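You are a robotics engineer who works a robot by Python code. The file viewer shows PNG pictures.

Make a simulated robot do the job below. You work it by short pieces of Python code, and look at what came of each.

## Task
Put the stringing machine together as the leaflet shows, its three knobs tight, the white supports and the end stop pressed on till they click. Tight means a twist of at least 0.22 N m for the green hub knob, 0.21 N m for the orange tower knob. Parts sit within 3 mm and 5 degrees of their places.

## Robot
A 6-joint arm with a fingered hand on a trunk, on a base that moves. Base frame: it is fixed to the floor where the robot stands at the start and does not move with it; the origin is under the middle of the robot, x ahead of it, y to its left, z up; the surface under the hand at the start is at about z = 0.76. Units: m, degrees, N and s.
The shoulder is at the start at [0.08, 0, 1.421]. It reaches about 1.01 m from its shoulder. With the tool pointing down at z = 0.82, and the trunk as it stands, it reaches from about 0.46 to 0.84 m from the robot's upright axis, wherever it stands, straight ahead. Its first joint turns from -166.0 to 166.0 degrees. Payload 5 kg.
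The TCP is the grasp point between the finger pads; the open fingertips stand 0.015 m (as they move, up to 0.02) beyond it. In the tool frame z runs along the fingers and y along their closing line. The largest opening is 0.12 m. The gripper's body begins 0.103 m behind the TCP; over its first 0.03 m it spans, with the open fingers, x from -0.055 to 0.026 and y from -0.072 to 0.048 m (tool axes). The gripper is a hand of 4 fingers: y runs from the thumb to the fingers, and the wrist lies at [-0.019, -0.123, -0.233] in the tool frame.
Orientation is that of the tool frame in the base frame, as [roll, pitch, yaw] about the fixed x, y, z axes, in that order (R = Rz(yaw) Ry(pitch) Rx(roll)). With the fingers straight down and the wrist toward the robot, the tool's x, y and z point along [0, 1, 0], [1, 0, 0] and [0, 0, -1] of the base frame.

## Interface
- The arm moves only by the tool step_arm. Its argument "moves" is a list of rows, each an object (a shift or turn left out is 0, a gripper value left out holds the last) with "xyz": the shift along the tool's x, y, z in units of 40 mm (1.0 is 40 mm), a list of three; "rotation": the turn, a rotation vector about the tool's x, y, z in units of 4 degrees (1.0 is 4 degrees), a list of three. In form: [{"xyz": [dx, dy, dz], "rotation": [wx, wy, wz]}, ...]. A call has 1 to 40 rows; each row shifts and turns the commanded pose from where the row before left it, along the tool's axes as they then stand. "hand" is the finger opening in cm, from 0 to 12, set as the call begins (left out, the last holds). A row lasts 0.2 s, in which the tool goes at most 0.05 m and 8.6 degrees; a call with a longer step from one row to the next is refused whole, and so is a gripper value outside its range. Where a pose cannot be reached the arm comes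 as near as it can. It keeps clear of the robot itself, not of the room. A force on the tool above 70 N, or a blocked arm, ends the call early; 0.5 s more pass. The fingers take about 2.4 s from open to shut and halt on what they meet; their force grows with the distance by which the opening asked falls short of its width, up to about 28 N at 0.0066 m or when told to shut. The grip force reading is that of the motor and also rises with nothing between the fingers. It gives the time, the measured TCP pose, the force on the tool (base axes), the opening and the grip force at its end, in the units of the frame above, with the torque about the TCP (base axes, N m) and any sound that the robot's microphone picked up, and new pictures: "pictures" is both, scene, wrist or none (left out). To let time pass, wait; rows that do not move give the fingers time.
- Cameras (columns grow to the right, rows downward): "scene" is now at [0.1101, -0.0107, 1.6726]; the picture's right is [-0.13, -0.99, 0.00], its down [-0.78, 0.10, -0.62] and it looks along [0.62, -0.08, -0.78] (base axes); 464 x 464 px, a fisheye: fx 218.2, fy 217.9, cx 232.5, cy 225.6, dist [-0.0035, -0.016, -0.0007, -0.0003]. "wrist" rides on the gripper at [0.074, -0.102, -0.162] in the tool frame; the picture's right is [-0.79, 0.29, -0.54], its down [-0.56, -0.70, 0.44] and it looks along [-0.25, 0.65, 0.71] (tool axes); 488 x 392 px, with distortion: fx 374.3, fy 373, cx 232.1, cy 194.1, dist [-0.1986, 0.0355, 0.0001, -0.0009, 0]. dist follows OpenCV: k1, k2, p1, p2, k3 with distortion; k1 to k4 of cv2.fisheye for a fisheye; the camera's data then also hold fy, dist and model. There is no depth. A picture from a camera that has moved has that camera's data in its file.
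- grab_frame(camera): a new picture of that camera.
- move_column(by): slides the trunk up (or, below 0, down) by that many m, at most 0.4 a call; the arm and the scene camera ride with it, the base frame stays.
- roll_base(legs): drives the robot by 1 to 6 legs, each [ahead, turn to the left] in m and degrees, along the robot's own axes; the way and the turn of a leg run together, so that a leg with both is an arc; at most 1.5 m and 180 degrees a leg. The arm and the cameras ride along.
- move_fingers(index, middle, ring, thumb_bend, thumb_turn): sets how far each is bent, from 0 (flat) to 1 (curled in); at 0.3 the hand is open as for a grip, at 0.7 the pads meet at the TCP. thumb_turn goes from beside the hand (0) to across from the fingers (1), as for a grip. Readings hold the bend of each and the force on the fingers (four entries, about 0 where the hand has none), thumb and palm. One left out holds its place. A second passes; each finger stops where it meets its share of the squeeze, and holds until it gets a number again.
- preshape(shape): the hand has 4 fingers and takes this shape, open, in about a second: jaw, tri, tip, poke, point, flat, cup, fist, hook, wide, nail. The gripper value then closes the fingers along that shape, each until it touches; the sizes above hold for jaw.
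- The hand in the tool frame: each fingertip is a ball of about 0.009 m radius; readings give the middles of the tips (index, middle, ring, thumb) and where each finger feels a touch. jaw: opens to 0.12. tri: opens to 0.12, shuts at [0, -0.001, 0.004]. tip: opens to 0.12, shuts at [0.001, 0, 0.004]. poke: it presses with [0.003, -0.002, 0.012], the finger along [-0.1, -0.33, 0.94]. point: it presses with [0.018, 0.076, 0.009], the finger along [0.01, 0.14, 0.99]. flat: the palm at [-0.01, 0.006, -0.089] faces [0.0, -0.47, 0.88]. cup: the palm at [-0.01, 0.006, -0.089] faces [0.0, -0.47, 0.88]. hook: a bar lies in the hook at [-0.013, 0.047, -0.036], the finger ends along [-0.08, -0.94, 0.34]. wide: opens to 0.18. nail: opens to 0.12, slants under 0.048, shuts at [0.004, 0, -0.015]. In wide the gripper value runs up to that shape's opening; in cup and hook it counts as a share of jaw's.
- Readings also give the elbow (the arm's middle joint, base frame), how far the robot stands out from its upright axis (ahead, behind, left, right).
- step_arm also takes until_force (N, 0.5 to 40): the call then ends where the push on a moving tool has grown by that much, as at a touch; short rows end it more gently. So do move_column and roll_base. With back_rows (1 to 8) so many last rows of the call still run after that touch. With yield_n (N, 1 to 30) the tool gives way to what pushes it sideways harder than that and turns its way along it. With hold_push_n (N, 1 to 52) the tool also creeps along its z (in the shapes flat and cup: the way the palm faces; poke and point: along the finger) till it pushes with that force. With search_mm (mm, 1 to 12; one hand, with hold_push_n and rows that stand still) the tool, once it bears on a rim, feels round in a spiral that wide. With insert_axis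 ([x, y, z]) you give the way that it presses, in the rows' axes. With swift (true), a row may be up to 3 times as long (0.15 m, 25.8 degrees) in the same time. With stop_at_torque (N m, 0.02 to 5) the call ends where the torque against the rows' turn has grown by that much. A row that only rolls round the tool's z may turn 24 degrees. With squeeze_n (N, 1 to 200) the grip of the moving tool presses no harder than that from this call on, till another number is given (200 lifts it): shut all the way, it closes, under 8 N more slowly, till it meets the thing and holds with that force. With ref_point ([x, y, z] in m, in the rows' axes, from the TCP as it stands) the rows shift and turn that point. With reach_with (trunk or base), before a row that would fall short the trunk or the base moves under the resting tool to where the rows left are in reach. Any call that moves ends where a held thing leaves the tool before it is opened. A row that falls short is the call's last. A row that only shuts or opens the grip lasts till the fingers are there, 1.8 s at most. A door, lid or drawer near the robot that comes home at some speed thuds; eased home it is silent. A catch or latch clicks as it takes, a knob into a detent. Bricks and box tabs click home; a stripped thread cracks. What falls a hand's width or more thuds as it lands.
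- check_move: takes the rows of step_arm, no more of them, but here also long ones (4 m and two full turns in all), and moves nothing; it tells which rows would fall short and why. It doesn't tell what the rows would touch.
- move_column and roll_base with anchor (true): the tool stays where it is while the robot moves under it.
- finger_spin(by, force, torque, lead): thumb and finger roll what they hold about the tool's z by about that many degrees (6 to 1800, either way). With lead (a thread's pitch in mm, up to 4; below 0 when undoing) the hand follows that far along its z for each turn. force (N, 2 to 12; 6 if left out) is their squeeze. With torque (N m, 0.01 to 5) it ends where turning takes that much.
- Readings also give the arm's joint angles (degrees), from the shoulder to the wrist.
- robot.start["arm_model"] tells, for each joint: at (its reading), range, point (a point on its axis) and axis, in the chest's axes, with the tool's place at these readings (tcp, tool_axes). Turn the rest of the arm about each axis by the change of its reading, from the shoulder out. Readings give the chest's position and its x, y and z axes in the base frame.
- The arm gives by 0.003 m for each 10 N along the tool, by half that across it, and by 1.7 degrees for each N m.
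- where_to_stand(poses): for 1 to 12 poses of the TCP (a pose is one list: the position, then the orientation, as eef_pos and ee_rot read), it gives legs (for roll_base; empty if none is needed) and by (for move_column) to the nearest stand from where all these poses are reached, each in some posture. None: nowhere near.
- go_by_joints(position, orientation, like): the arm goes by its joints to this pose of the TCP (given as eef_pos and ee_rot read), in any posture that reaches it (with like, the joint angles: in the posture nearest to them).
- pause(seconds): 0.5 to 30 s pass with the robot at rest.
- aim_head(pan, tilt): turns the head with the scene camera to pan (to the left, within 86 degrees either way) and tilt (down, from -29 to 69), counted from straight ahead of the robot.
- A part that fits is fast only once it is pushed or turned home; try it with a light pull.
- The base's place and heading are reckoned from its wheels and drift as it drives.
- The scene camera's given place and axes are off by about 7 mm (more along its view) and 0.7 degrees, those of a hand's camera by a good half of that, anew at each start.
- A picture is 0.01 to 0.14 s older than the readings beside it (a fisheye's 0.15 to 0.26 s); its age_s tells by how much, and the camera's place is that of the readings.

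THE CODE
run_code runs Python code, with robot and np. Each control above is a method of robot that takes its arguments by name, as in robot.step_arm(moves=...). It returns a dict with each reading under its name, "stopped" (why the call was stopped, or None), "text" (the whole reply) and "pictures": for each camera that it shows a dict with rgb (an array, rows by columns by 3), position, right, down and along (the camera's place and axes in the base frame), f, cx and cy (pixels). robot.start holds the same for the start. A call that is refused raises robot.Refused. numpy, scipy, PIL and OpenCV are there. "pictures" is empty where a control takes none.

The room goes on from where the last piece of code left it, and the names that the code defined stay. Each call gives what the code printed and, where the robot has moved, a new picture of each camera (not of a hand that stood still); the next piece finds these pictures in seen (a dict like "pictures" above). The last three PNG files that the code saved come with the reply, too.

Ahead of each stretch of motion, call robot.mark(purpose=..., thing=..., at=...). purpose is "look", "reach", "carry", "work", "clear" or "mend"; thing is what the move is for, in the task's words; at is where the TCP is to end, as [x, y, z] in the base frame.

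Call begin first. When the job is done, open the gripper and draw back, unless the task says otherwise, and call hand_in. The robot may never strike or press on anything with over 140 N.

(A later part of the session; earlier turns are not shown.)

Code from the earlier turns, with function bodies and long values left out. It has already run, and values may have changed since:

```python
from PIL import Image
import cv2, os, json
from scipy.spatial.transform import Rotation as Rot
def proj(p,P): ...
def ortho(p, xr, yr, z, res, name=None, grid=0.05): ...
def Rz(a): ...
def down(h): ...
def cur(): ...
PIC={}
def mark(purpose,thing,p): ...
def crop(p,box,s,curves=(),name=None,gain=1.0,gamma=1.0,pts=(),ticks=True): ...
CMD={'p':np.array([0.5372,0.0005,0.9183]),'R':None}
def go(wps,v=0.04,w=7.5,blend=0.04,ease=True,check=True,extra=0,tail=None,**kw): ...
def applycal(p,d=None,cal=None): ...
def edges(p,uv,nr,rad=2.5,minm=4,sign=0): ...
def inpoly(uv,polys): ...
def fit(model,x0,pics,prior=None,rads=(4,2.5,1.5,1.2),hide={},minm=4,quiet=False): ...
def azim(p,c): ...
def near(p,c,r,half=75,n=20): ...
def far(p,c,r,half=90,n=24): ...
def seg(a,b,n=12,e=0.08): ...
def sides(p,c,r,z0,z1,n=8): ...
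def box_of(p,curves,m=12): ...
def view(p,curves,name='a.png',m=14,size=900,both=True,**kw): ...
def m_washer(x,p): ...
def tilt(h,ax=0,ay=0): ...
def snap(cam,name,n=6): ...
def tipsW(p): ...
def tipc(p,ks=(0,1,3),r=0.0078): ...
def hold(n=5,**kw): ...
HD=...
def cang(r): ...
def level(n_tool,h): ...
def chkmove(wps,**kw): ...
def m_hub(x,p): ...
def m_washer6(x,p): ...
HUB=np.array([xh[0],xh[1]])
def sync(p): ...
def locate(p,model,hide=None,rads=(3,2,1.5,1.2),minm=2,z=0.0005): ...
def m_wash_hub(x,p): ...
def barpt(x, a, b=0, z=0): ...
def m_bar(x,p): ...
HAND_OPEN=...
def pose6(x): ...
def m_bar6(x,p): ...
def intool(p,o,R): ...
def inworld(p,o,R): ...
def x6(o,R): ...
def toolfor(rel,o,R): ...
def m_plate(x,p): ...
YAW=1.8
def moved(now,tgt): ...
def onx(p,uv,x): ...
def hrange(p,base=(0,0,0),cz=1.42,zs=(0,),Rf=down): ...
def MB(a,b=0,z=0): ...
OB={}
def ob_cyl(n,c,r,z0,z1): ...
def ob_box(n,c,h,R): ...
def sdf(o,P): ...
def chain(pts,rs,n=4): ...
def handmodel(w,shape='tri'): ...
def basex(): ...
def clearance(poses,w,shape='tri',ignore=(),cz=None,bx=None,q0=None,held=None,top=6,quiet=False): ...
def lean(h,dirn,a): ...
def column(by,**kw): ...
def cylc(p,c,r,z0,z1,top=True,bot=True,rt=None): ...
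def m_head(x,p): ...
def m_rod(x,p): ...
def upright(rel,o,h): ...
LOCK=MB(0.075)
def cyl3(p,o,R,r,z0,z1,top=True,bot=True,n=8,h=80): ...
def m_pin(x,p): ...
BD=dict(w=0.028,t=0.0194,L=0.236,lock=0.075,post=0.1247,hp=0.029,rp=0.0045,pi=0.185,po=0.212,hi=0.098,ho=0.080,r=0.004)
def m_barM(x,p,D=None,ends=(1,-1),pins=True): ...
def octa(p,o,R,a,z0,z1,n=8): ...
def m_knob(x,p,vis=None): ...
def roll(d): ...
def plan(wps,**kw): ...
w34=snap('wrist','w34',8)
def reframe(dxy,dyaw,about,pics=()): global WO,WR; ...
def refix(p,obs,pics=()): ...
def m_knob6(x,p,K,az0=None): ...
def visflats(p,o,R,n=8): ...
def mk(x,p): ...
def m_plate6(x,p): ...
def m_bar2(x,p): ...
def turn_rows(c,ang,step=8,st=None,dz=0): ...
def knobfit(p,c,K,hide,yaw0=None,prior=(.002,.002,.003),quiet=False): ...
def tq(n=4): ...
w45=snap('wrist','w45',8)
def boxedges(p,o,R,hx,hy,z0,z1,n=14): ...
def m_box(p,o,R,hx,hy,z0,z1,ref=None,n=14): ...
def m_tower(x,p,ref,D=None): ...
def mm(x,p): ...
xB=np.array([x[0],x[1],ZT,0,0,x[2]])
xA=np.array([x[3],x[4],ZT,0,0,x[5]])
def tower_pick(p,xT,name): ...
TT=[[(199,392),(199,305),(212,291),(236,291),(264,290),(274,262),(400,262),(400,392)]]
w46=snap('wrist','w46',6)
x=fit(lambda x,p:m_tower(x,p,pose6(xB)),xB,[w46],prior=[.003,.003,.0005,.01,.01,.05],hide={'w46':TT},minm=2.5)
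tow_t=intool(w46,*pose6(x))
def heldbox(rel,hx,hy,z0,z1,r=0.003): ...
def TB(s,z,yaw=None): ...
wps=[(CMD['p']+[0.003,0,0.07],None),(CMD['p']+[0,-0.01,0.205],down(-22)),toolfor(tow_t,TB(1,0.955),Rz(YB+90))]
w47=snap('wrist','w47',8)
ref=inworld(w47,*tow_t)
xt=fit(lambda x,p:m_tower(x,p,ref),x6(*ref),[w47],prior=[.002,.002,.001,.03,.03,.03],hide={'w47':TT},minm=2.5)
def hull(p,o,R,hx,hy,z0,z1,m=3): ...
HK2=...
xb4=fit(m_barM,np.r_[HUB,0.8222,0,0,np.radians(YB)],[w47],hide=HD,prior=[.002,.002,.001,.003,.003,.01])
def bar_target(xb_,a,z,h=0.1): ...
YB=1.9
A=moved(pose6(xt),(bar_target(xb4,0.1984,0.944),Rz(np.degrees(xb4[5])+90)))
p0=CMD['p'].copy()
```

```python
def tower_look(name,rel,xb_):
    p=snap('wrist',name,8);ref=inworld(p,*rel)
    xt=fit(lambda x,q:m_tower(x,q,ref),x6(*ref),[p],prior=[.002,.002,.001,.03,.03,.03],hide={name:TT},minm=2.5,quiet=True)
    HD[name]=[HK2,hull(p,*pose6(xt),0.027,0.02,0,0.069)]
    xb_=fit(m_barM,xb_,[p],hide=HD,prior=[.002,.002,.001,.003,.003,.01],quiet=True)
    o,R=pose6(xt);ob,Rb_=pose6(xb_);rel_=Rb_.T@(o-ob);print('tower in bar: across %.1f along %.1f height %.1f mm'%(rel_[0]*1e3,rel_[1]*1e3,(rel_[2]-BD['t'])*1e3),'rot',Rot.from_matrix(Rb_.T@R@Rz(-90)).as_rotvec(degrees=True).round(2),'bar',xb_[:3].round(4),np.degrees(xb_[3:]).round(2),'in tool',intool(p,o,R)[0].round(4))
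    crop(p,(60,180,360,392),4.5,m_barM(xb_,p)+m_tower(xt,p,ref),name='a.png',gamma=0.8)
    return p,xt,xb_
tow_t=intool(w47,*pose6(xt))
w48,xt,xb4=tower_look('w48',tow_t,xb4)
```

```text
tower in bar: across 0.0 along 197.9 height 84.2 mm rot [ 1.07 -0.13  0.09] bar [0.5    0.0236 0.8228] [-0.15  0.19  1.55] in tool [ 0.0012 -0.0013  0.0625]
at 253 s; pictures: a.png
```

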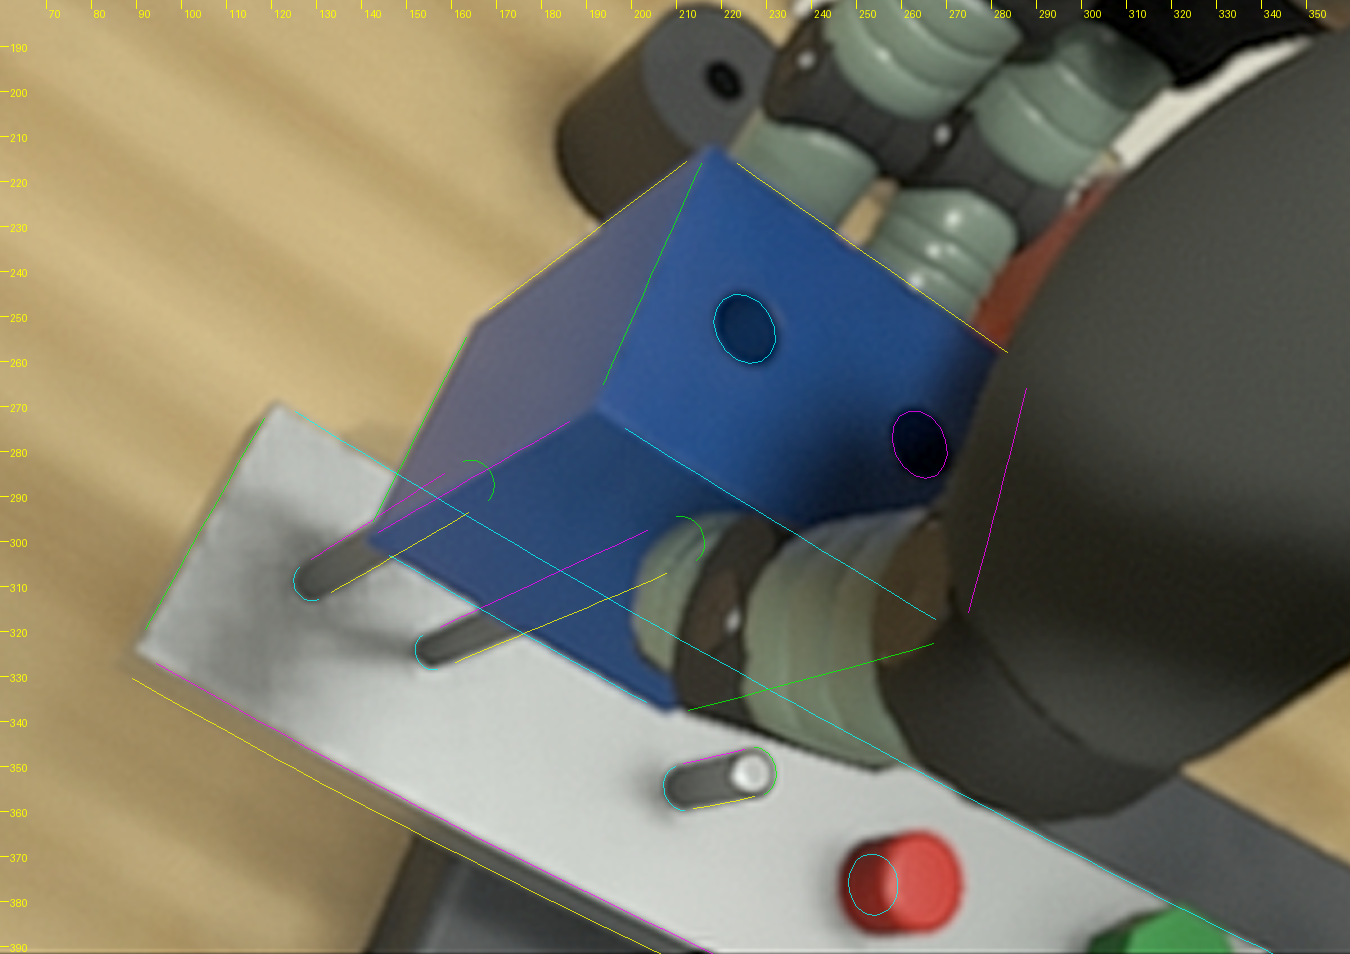

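```python
sync(w48)
o,R=pose6(xt)
A=moved((o,R),(bar_target(xb4,0.1984,o[2]-0.002,0.085),Rz(np.degrees(xb4[5])+90)))
z0=o[2];p0=CMD['p'].copy()
r=go([A,(A[0]+[0,0,-0.088],A[1])],v=0.005,w=1,blend=0.001,ease=False,until_force=8)
print('tower bottom',z0-(p0[2]-cur()[0][2]))
tow_t=intool(w48,o,R)
w49,xt,xb4=tower_look('w49',tow_t,xb4)
```

```text
t=257.4 p [0.4958, 0.2215, 0.9058] h 1.8 tilt [-0.5, -0.0] F [0.8, 0.1, -1.4] M [-0.02, -0.01, -0.03] w 0.0353 ff [8.4, 7.8, 0.1, 0.0, 15.9, 0.0] cz 1.4195 STOP:stopped in row 19: the force on the tool changed by as much as was asked; the commanded pose now lies on the row's line, as far along as the tool got {'touch': [[0.0125, 0.0192, 0.0039], [-0.0112, 0.0191, 0.0036], None, [0.0012, -0.021, 0.0035]], "joints allow a turn about the tool's z of": [50.0, -110.0], 'stopped in row 19': "the force on the tool changed by as much as was asked; the commanded pose now lies on the row's line, as far along as the tool got"}
tower bottom 0.8433147695061354
tower in bar: across 0.6 along 198.9 height 0.4 mm rot [ 0.17 -0.78 -0.16] bar [0.4985 0.0222 0.8243] [-0.25  0.33  1.41] in tool [ 0.0004 -0.0013  0.0626]
at 257 s; pictures: scene, wrist, a.png
```

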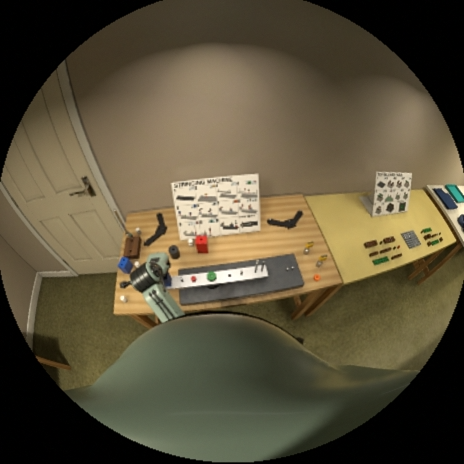

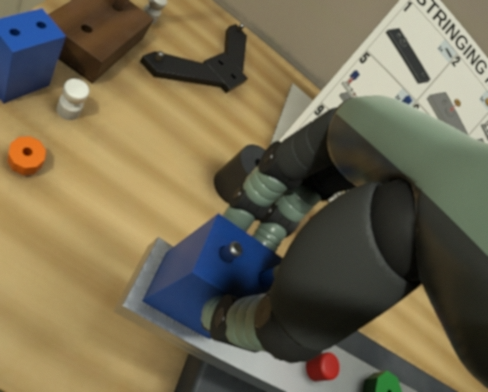

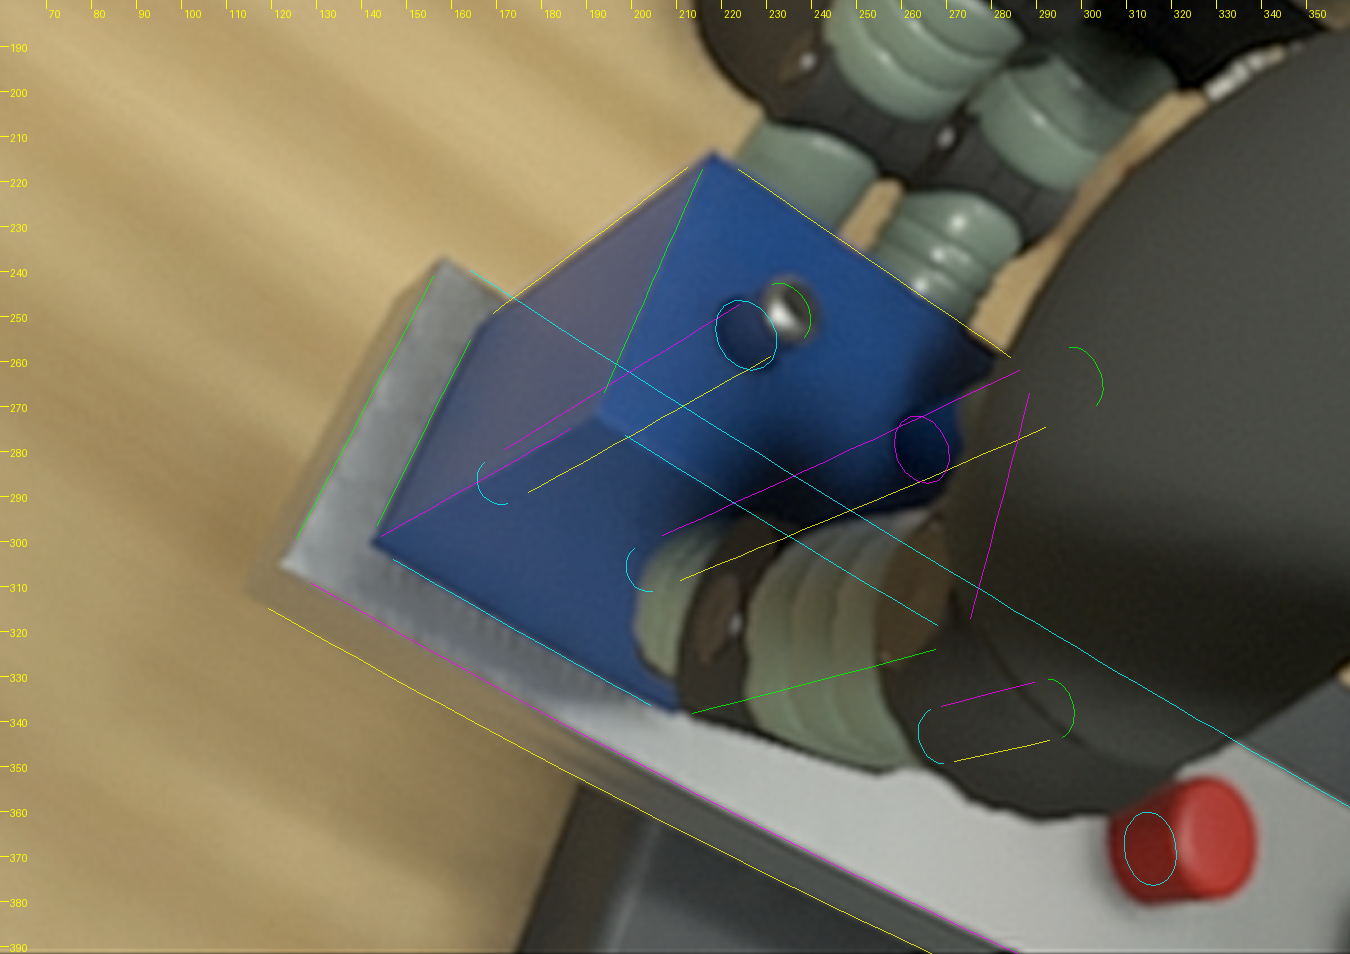

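```python
ob_box('towerL',MB(0.1984,0,0.8765),[0.02,0.027,0.0345],Rz(YAW))
mark('clear','blue tower',CMD['p']+[0,0,0.06])
hold(1,hand=5.8)
mark('reach','blue tower',[xA[0],xA[1],0.823])
hA=np.degrees(xA[5])+90
wps=[(CMD['p']+[0,0,0.075],None),([0.59,0.39,0.96],down(55)),([xA[0],xA[1],0.885],down(hA))]
clearance(plan(wps,blend=0.03),0.058)
go(wps,blend=0.03)
w50=snap('wrist','w50',8)
xA2=fit(lambda x,p:m_tower(x,p,pose6(xA)),xA,[w50],prior=[.003,.003,.0005,.003,.003,.03],hide={'w50':[HAND_OPEN]},minm=2.5);print(np.degrees(xA2[3:]))
view(w50,m_tower(xA2,w50,pose6(xA)),size=500)
```

```text
t=259.1 p [0.4957, 0.2209, 0.9051] h 1.8 tilt [-0.5, -0.0] F [0.4, 0.7, 0.2] M [-0.02, 0.02, 0.02] w 0.0578 ff [0.0, 0.0, 0.0, 0.1, 0.0, 0.1] cz 1.4196  {'mean force': [0.23, -0.18, 0.68], "joints allow a turn about the tool's z of": [50.0, -110.0]}
ik err 0.0000 elbow x 0.12 q [-32.0, 37.0, 60.0, 25.0, -69.0, -44.0] min margin 18 step 11 | towerL-thumb 8mm@0, pin_iL-curled 20mm@0, pin_oL-thumb 25mm@0, towerA-thumb 44mm@13, bar-thumb 68mm@0, postL-finger 75mm@0
t=262.3 p [0.617, 0.4467, 0.8815] h 73.1 tilt [-0.4, 0.0] F [1.3, 0.1, -0.6] M [-0.02, -0.01, -0.02] w 0.0583 ff [0.0, 0.0, 0.0, 0.0, 0.1, 0.0] cz 1.4196  {"joints allow a turn about the tool's z of": [120.0, -30.0]}
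   read-cmd mm [-1.9, -2.4, -3.5] deg [-0.41, 0.02, 0.07]
fit [0.6213, 0.4485, 0.7611, 0.001, 0.0009, -0.2986] sd(e-3) [0.11, 0.11, 0.25, 1.4, 1.43, 1.93] n 134 med px 0.08
[  0.05931197   0.0522613  -17.10716947]
at 262 s; pictures: scene, wrist, a.png
```

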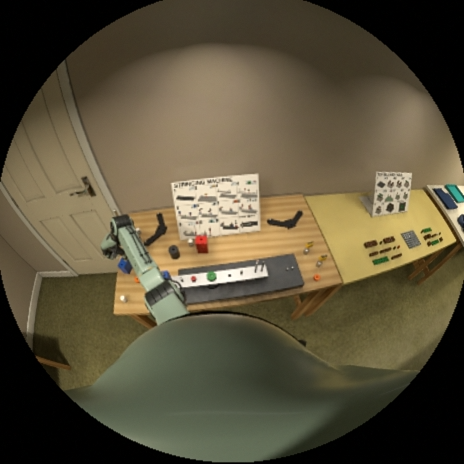

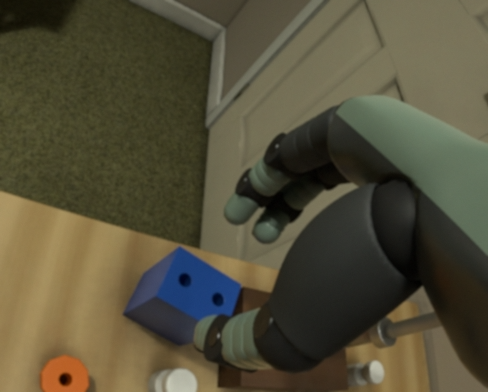

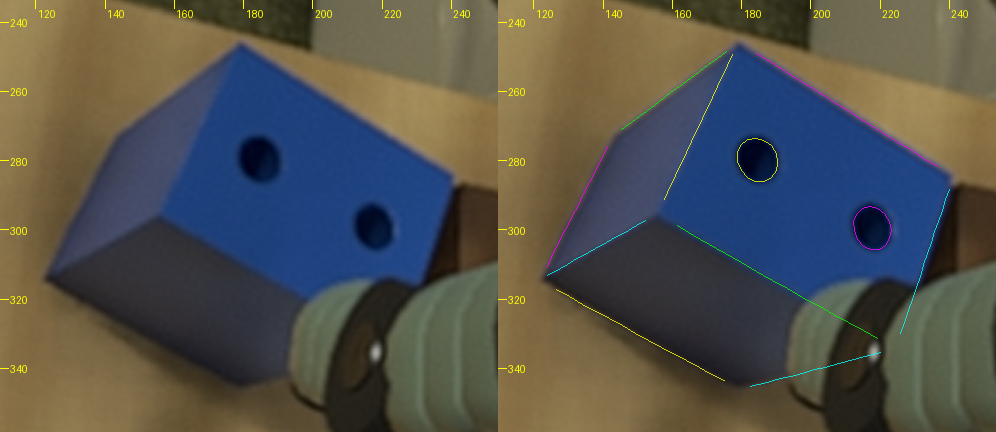

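```python
tower_pick(w50,xA2,'towerA')
w51=snap('wrist','w51',6)
x=fit(lambda x,p:m_tower(x,p,pose6(xA2)),xA2,[w51],prior=[.003,.003,.0007,.01,.01,.05],hide={'w51':TT},minm=2.5);print(np.degrees(x[3:]))
tow_t=intool(w51,*pose6(x));print(tow_t[0]);YB=1.5
mark('carry','blue tower',toolfor(tow_t,TB(-1,0.842),Rz(YB-90))[0])
wps=[(CMD['p']+[0,-0.003,0.09],None),([0.64,0.28,1.0],down(45)),([0.61,-0.02,1.02],down(12)),toolfor(tow_t,TB(-1,0.957),Rz(YB-90))]
clearance(plan(wps,blend=0.05),0.04,held=heldbox(tow_t,0.027,0.02,0,0.069,0))
go(wps,blend=0.05,extra=1)
def tower_look(name,rel,xb_):
    p=snap('wrist',name,8);ref=inworld(p,*rel)
    xt=fit(lambda x,q:m_tower(x,q,ref),x6(*ref),[p],prior=[.002,.002,.001,.03,.03,.03],hide={name:TT},minm=2.5,quiet=True)
    HD[name]=[HK2,hull(p,*pose6(xt),0.027,0.02,0,0.069),hull(p,np.r_[HUB,0.84],np.eye(3),0.02,0.02,0,0.02),hull(p,np.r_[LOCK[:2],0.84],np.eye(3),0.011,0.011,0,0.02)]
    xb_=fit(m_barM,xb_,[p],hide=HD,prior=[.002,.002,.001,.003,.003,.01],quiet=True)
    o,R=pose6(xt);ob,Rb_=pose6(xb_);rel_=Rb_.T@(o-ob);print('tower in bar: across %.1f along %.1f height %.1f mm'%(rel_[0]*1e3,rel_[1]*1e3,(rel_[2]-BD['t'])*1e3),'rot',Rot.from_matrix(Rb_.T@R@Rz(90)).as_rotvec(degrees=True).round(2),'bar',xb_[:3].round(4),np.degrees(xb_[3:]).round(2),'in tool',intool(p,o,R)[0].round(4))
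    crop(p,(0,160,320,392),4.5,m_barM(xb_,p)+m_tower(xt,p,ref),name='a.png',gamma=0.8)
    return p,xt,xb_
w52,xt,xb5=tower_look('w52',tow_t,np.r_[HUB,0.8225,0,0,np.radians(YB)])
```

```text
ik err 0.0000 elbow x 0.31 q [-32.0, 38.0, 47.0, 28.0, -59.0, -50.0] min margin 45 step 2 | white2-thumb 17mm@7, holder-finger 30mm@7, table-finger 49mm@7
t=263.6 p [0.6202, 0.4496, 0.8233] h 73.0 tilt [0.1, 0.2] F [0.0, 0.0, -0.1] M [-0.02, 0.02, -0.02] w 0.0583 ff [0.0, 0.0, 0.0, 0.0, 0.0, 0.0] cz 1.4196  {"joints allow a turn about the tool's z of": [100.0, -20.0]}
   read-cmd mm [-1.1, 1.1, 0.3] deg [0.06, 0.19, 0.07]
t=265.5 p [0.622, 0.4492, 0.8231] h 73.0 tilt [0.0, 0.1] F [-0.0, 1.1, 0.1] M [-0.01, 0.02, -0.04] w 0.0341 ff [10.6, 7.7, 0.0, 0.0, 17.1, 0.0] cz 1.4196  {'mean force': [0.35, 0.78, 0.03], 'touch': [[0.0114, 0.0176, 0.0046], [-0.0126, 0.0185, 0.0047], None, [-0.0007, -0.0217, 0.0032]], "joints allow a turn about the tool's z of": [100.0, -20.0]}
fit [0.62, 0.4472, 0.7614, 0.0014, -0.0003, -0.286] sd(e-3) [0.12, 0.14, 0.29, 1.68, 1.53, 1.91] n 111 med px 0.11
[ 8.01627393e-02 -1.45090180e-02 -1.63891715e+01]
[ 0.00061314 -0.00259423  0.06156985]
ik err 0.0000 elbow x 0.17 q [33.0, 10.0, 128.0, 20.0, -105.0, -22.0] min margin 10 step 8 | pin_iR-HELD 17mm@21, table-HELD 18mm@0, white2-HELD 21mm@0, holder-HELD 22mm@0, pin_oR-HELD 35mm@21, orange1-HELD 47mm@0
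t=270.4 p [0.5114, -0.1751, 1.0187] h 1.2 tilt [0.2, 0.3] F [0.1, -0.4, -3.0] M [-0.0, -0.04, 0.01] w 0.0329 ff [9.2, 7.9, 0.0, 0.0, 16.9, 0.1] cz 1.4197  {'touch': [[0.0117, 0.0175, 0.0056], [-0.0103, 0.0183, 0.0045], None, [-0.0008, -0.0222, 0.0033]], "joints allow a turn about the tool's z of": [70.0, -30.0]}
   read-cmd mm [2.5, 0.3, 0.1] deg [0.05, 0.22, 0.37]
tower in bar: across 1.3 along -197.4 height 112.9 mm rot [0.47 0.41 0.66] bar [0.5002 0.0238 0.8241] [0.07 0.06 1.57] in tool [ 0.0011 -0.0032  0.0623]
at 270 s; pictures: scene, wrist, a.png
```

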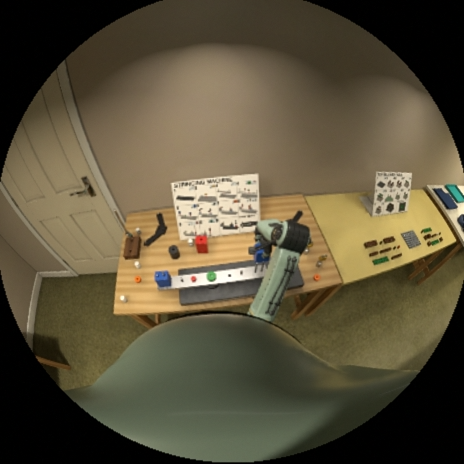

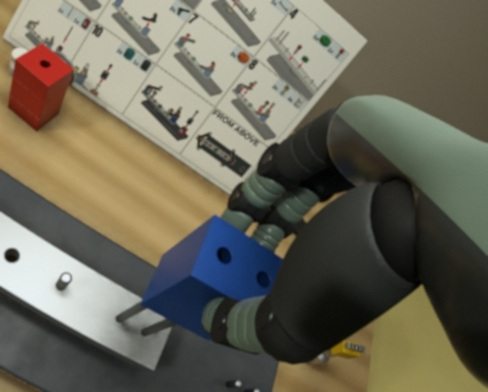

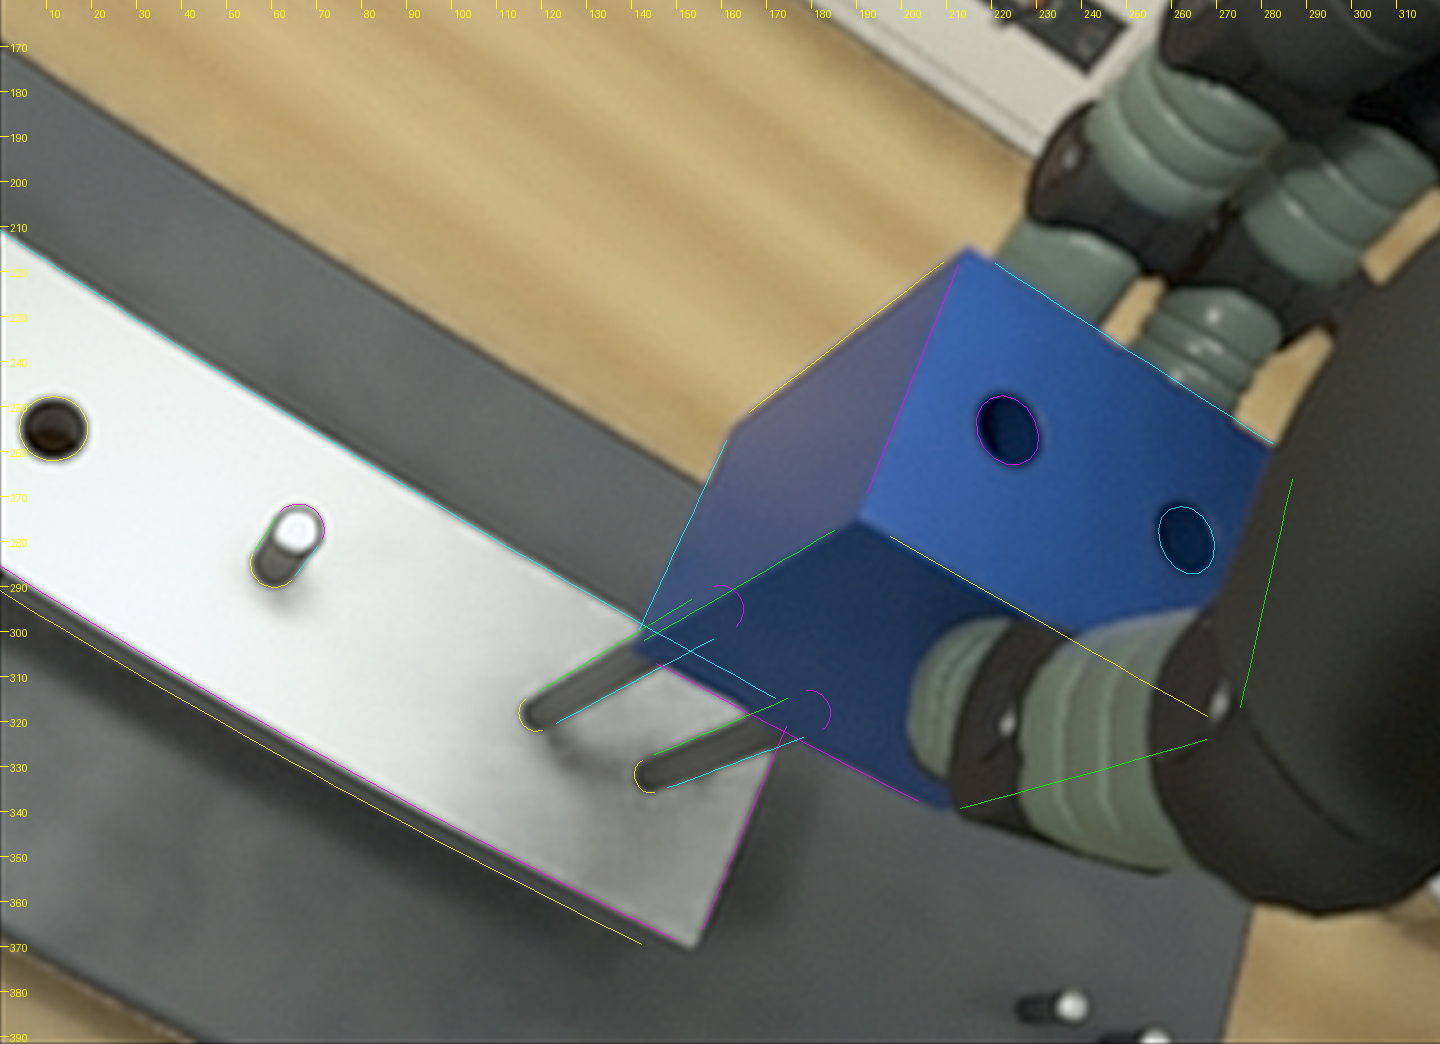

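```python
def tower_goal(xb_,s,hgt):
    o,R=pose6(xb_);return bar_target(xb_,s*0.1984,(o+R@[0,s*0.1984,BD['t']])[2]+hgt),Rz(np.degrees(xb_[5])+s*90)
sync(w52);tow_t=intool(w52,*pose6(xt))
go([moved(pose6(xt),tower_goal(xb5,-1,0.101))],v=0.004)
w53,xt,xb5=tower_look('w53',tow_t,xb5)
```

```text
t=271.7 p [0.5096, -0.1767, 1.0072] h -0.0 tilt [-0.4, 0.0] F [-0.0, 0.4, -3.1] M [-0.0, 0.01, 0.01] w 0.0321 ff [9.1, 7.7, 0.0, 0.0, 17.0, 0.0] cz 1.4197  {'touch': [[0.011, 0.0172, 0.005], [-0.0124, 0.0185, 0.0046], None, [-0.0004, -0.0219, 0.004]], "joints allow a turn about the tool's z of": [80.0, -40.0]}
   read-cmd mm [0.9, -1.3, 0.6] deg [-0.08, 0.22, -0.45]
tower in bar: across 0.9 along -199.3 height 101.7 mm rot [-1.26  0.05 -2.49] bar [0.4987 0.0232 0.8243] [0.26 0.14 1.67] in tool [ 0.0001 -0.0033  0.0625]
at 272 s; pictures: scene, wrist, a.png
```

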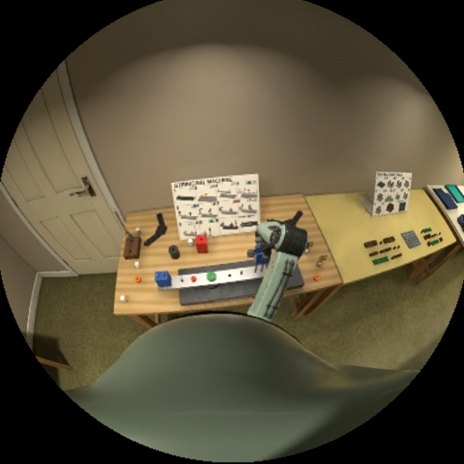

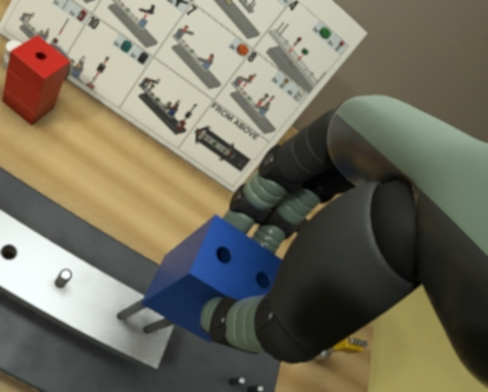

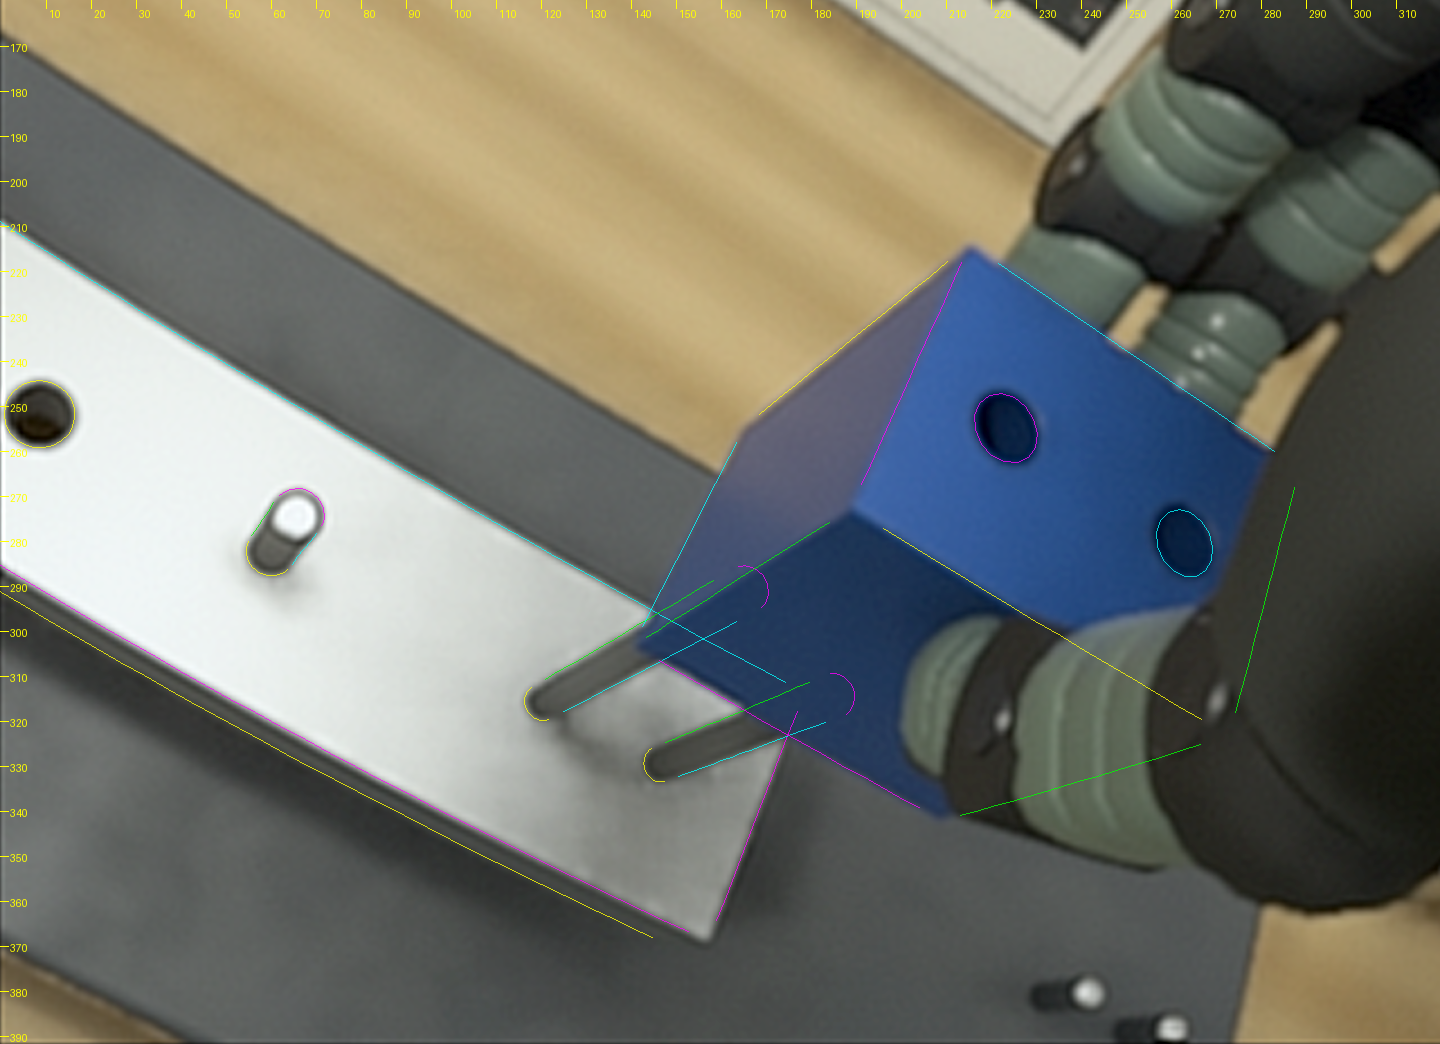

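```python
sync(w53);tow_t=intool(w53,*pose6(xt))
A=moved(pose6(xt),tower_goal(xb5,-1,0.1005));p0=CMD['p'].copy()
go([A],v=0.002,w=1.5,ease=False)
r=go([(CMD['p']+[0,0,-0.106],None)],v=0.005,ease=False,until_force=8)
w54,xt,xb5=tower_look('w54',tow_t,xb5)
```

```text
t=272.5 p [0.5085, -0.1758, 1.0056] h 3.0 tilt [0.7, -0.6] F [0.9, -0.7, -3.7] M [-0.02, 0.01, -0.01] w 0.0321 ff [9.2, 7.9, 0.0, 0.1, 17.1, 0.1] cz 1.4197  {'touch': [[0.0114, 0.0181, 0.0051], [-0.0113, 0.0178, 0.0038], None, [0.0, -0.0219, 0.0039]], "joints allow a turn about the tool's z of": [80.0, -30.0]}
   read-cmd mm [0.7, 0.4, -0.2] deg [0.05, -0.37, 0.39]
t=277.7 p [0.5096, -0.1762, 0.9071] h 2.9 tilt [0.7, -0.7] F [0.3, 0.3, -1.9] M [-0.0, -0.04, -0.03] w 0.0317 ff [9.7, 8.3, 0.0, 0.0, 17.8, 0.0] cz 1.4206 STOP:stopped in row 22: the force on the tool changed by as much as was asked; the commanded pose now lies on the row's line, as far along as the tool got {'touch': [[0.0109, 0.0184, 0.0052], [-0.0124, 0.0186, 0.0036], None, [-0.0014, -0.0215, 0.0037]], "joints allow a turn about the tool's z of": [100.0, -60.0], 'stopped in row 22': "the force on the tool changed by as much as was asked; the commanded pose now lies on the row's line, as far along as the tool got"}
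tower in bar: across -0.4 along -199.1 height 1.9 mm rot [-0.42 -0.22  2.28] bar [0.4997 0.0227 0.8235] [ 0.13 -0.02  1.89] in tool [-0.001  -0.0037  0.0625]
at 278 s; pictures: scene, wrist, a.png
```

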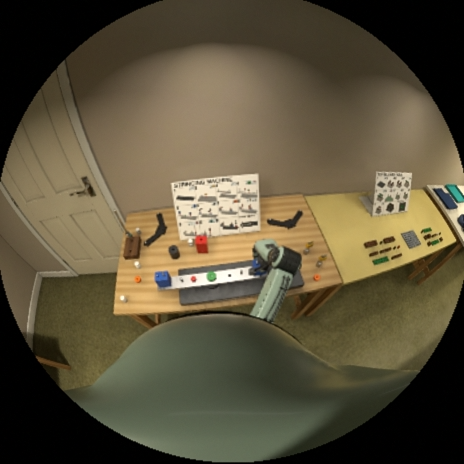

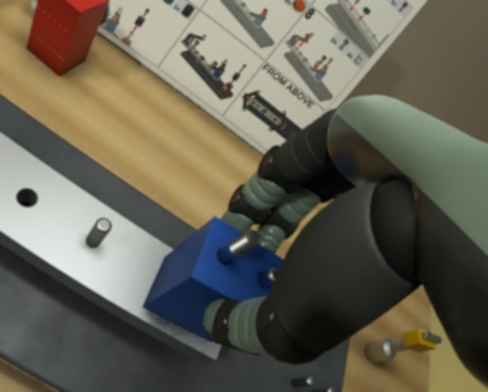

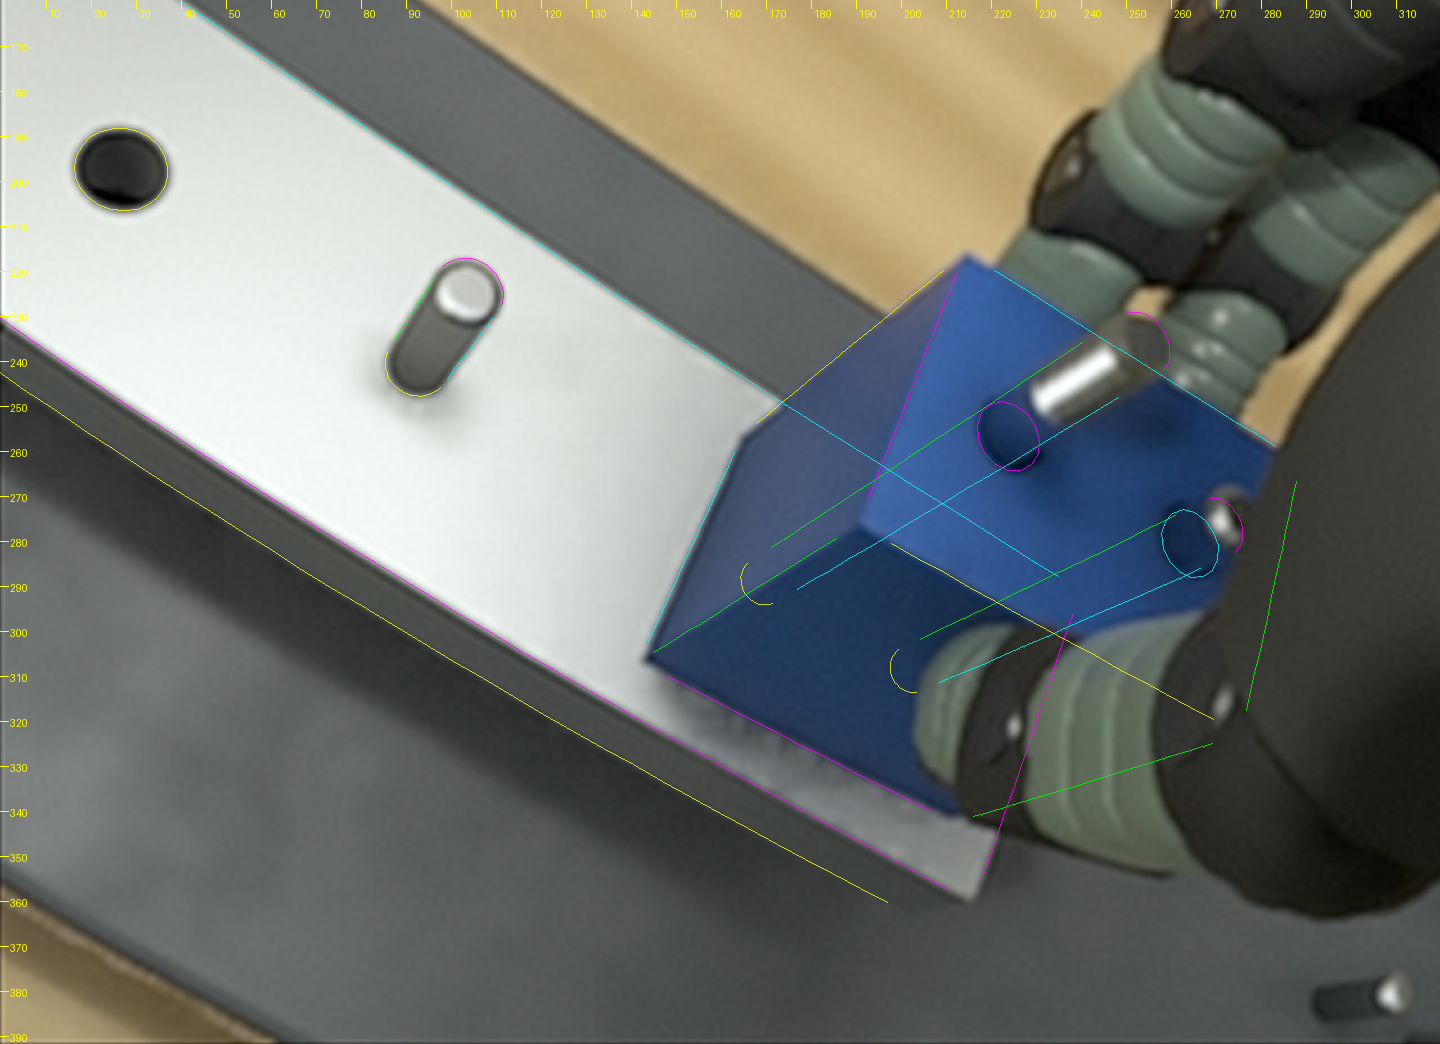

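```python
go([(CMD['p']+[0,0,-0.002],Rz(-1.8)@CMD['R'])],v=0.002,w=1.5,ease=False)
mark('clear','blue tower',CMD['p']+[0.03,0,0.08])
hold(1,hand=5.8)
ob_box('towerR',MB(-0.1984,0,0.8765),[0.02,0.027,0.0345],Rz(YAW))
go([(CMD['p']+[0,0,0.065],None),([0.56,-0.22,1.0],down(3))],v=0.035,blend=0.02)
w55=snap('wrist','w55',8);s55=snap('scene','s55',6)
a=ortho(w34,(0.73,0.99),(0.23,0.40),0.7705,0.00025,None,grid=0.02);b=ortho(PIC['w47'],(0.73,0.99),(0.23,0.40),0.7705,0.00025,None,grid=0.02)
K=Image.new('RGB',(a.width*2,a.height));K.paste(a,(0,0));K.paste(b,(a.width,0));K.save('a.png')
ortho(PIC['w42'],(0.75,0.92),(-0.55,-0.27),0.7705,0.00025,'b.png',grid=0.02)
```

```text
t=278.3 p [0.5098, -0.1759, 0.9068] h 1.1 tilt [0.7, -0.6] F [-0.4, -0.4, 1.6] M [-0.01, 0.03, 0.04] w 0.0317 ff [9.1, 9.1, 0.1, 0.0, 18.3, 0.0] cz 1.4207  {'touch': [[0.0114, 0.0167, 0.0046], [-0.0122, 0.019, 0.0048], None, [-0.0016, -0.0221, 0.0024]], "joints allow a turn about the tool's z of": [100.0, -60.0]}
   read-cmd mm [0.2, 0.3, 1.7] deg [-0.0, 0.1, 0.0]
t=280.6 p [0.5098, -0.1761, 0.9069] h 1.1 tilt [0.7, -0.6] F [-1.1, 0.2, -0.4] M [0.0, -0.01, 0.0] w 0.0583 ff [0.0, 0.0, 0.0, 0.0, 0.1, 0.0] cz 1.4207  {'mean force': [0.04, 0.16, -0.27], "joints allow a turn about the tool's z of": [100.0, -60.0]}
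t=282.3 p [0.5589, -0.2205, 0.9966] h 3.0 tilt [-0.1, 0.4] F [-0.2, -0.3, 0.2] M [-0.03, -0.04, 0.03] w 0.0581 ff [0.0, 0.0, 0.0, 0.0, 0.0, 0.0] cz 1.4207  {"joints allow a turn about the tool's z of": [90.0, -40.0]}
   read-cmd mm [-1.1, -0.5, -3.4] deg [-0.12, 0.39, -0.03]
at 282 s; pictures: scene, wrist, a.png, b.png
```

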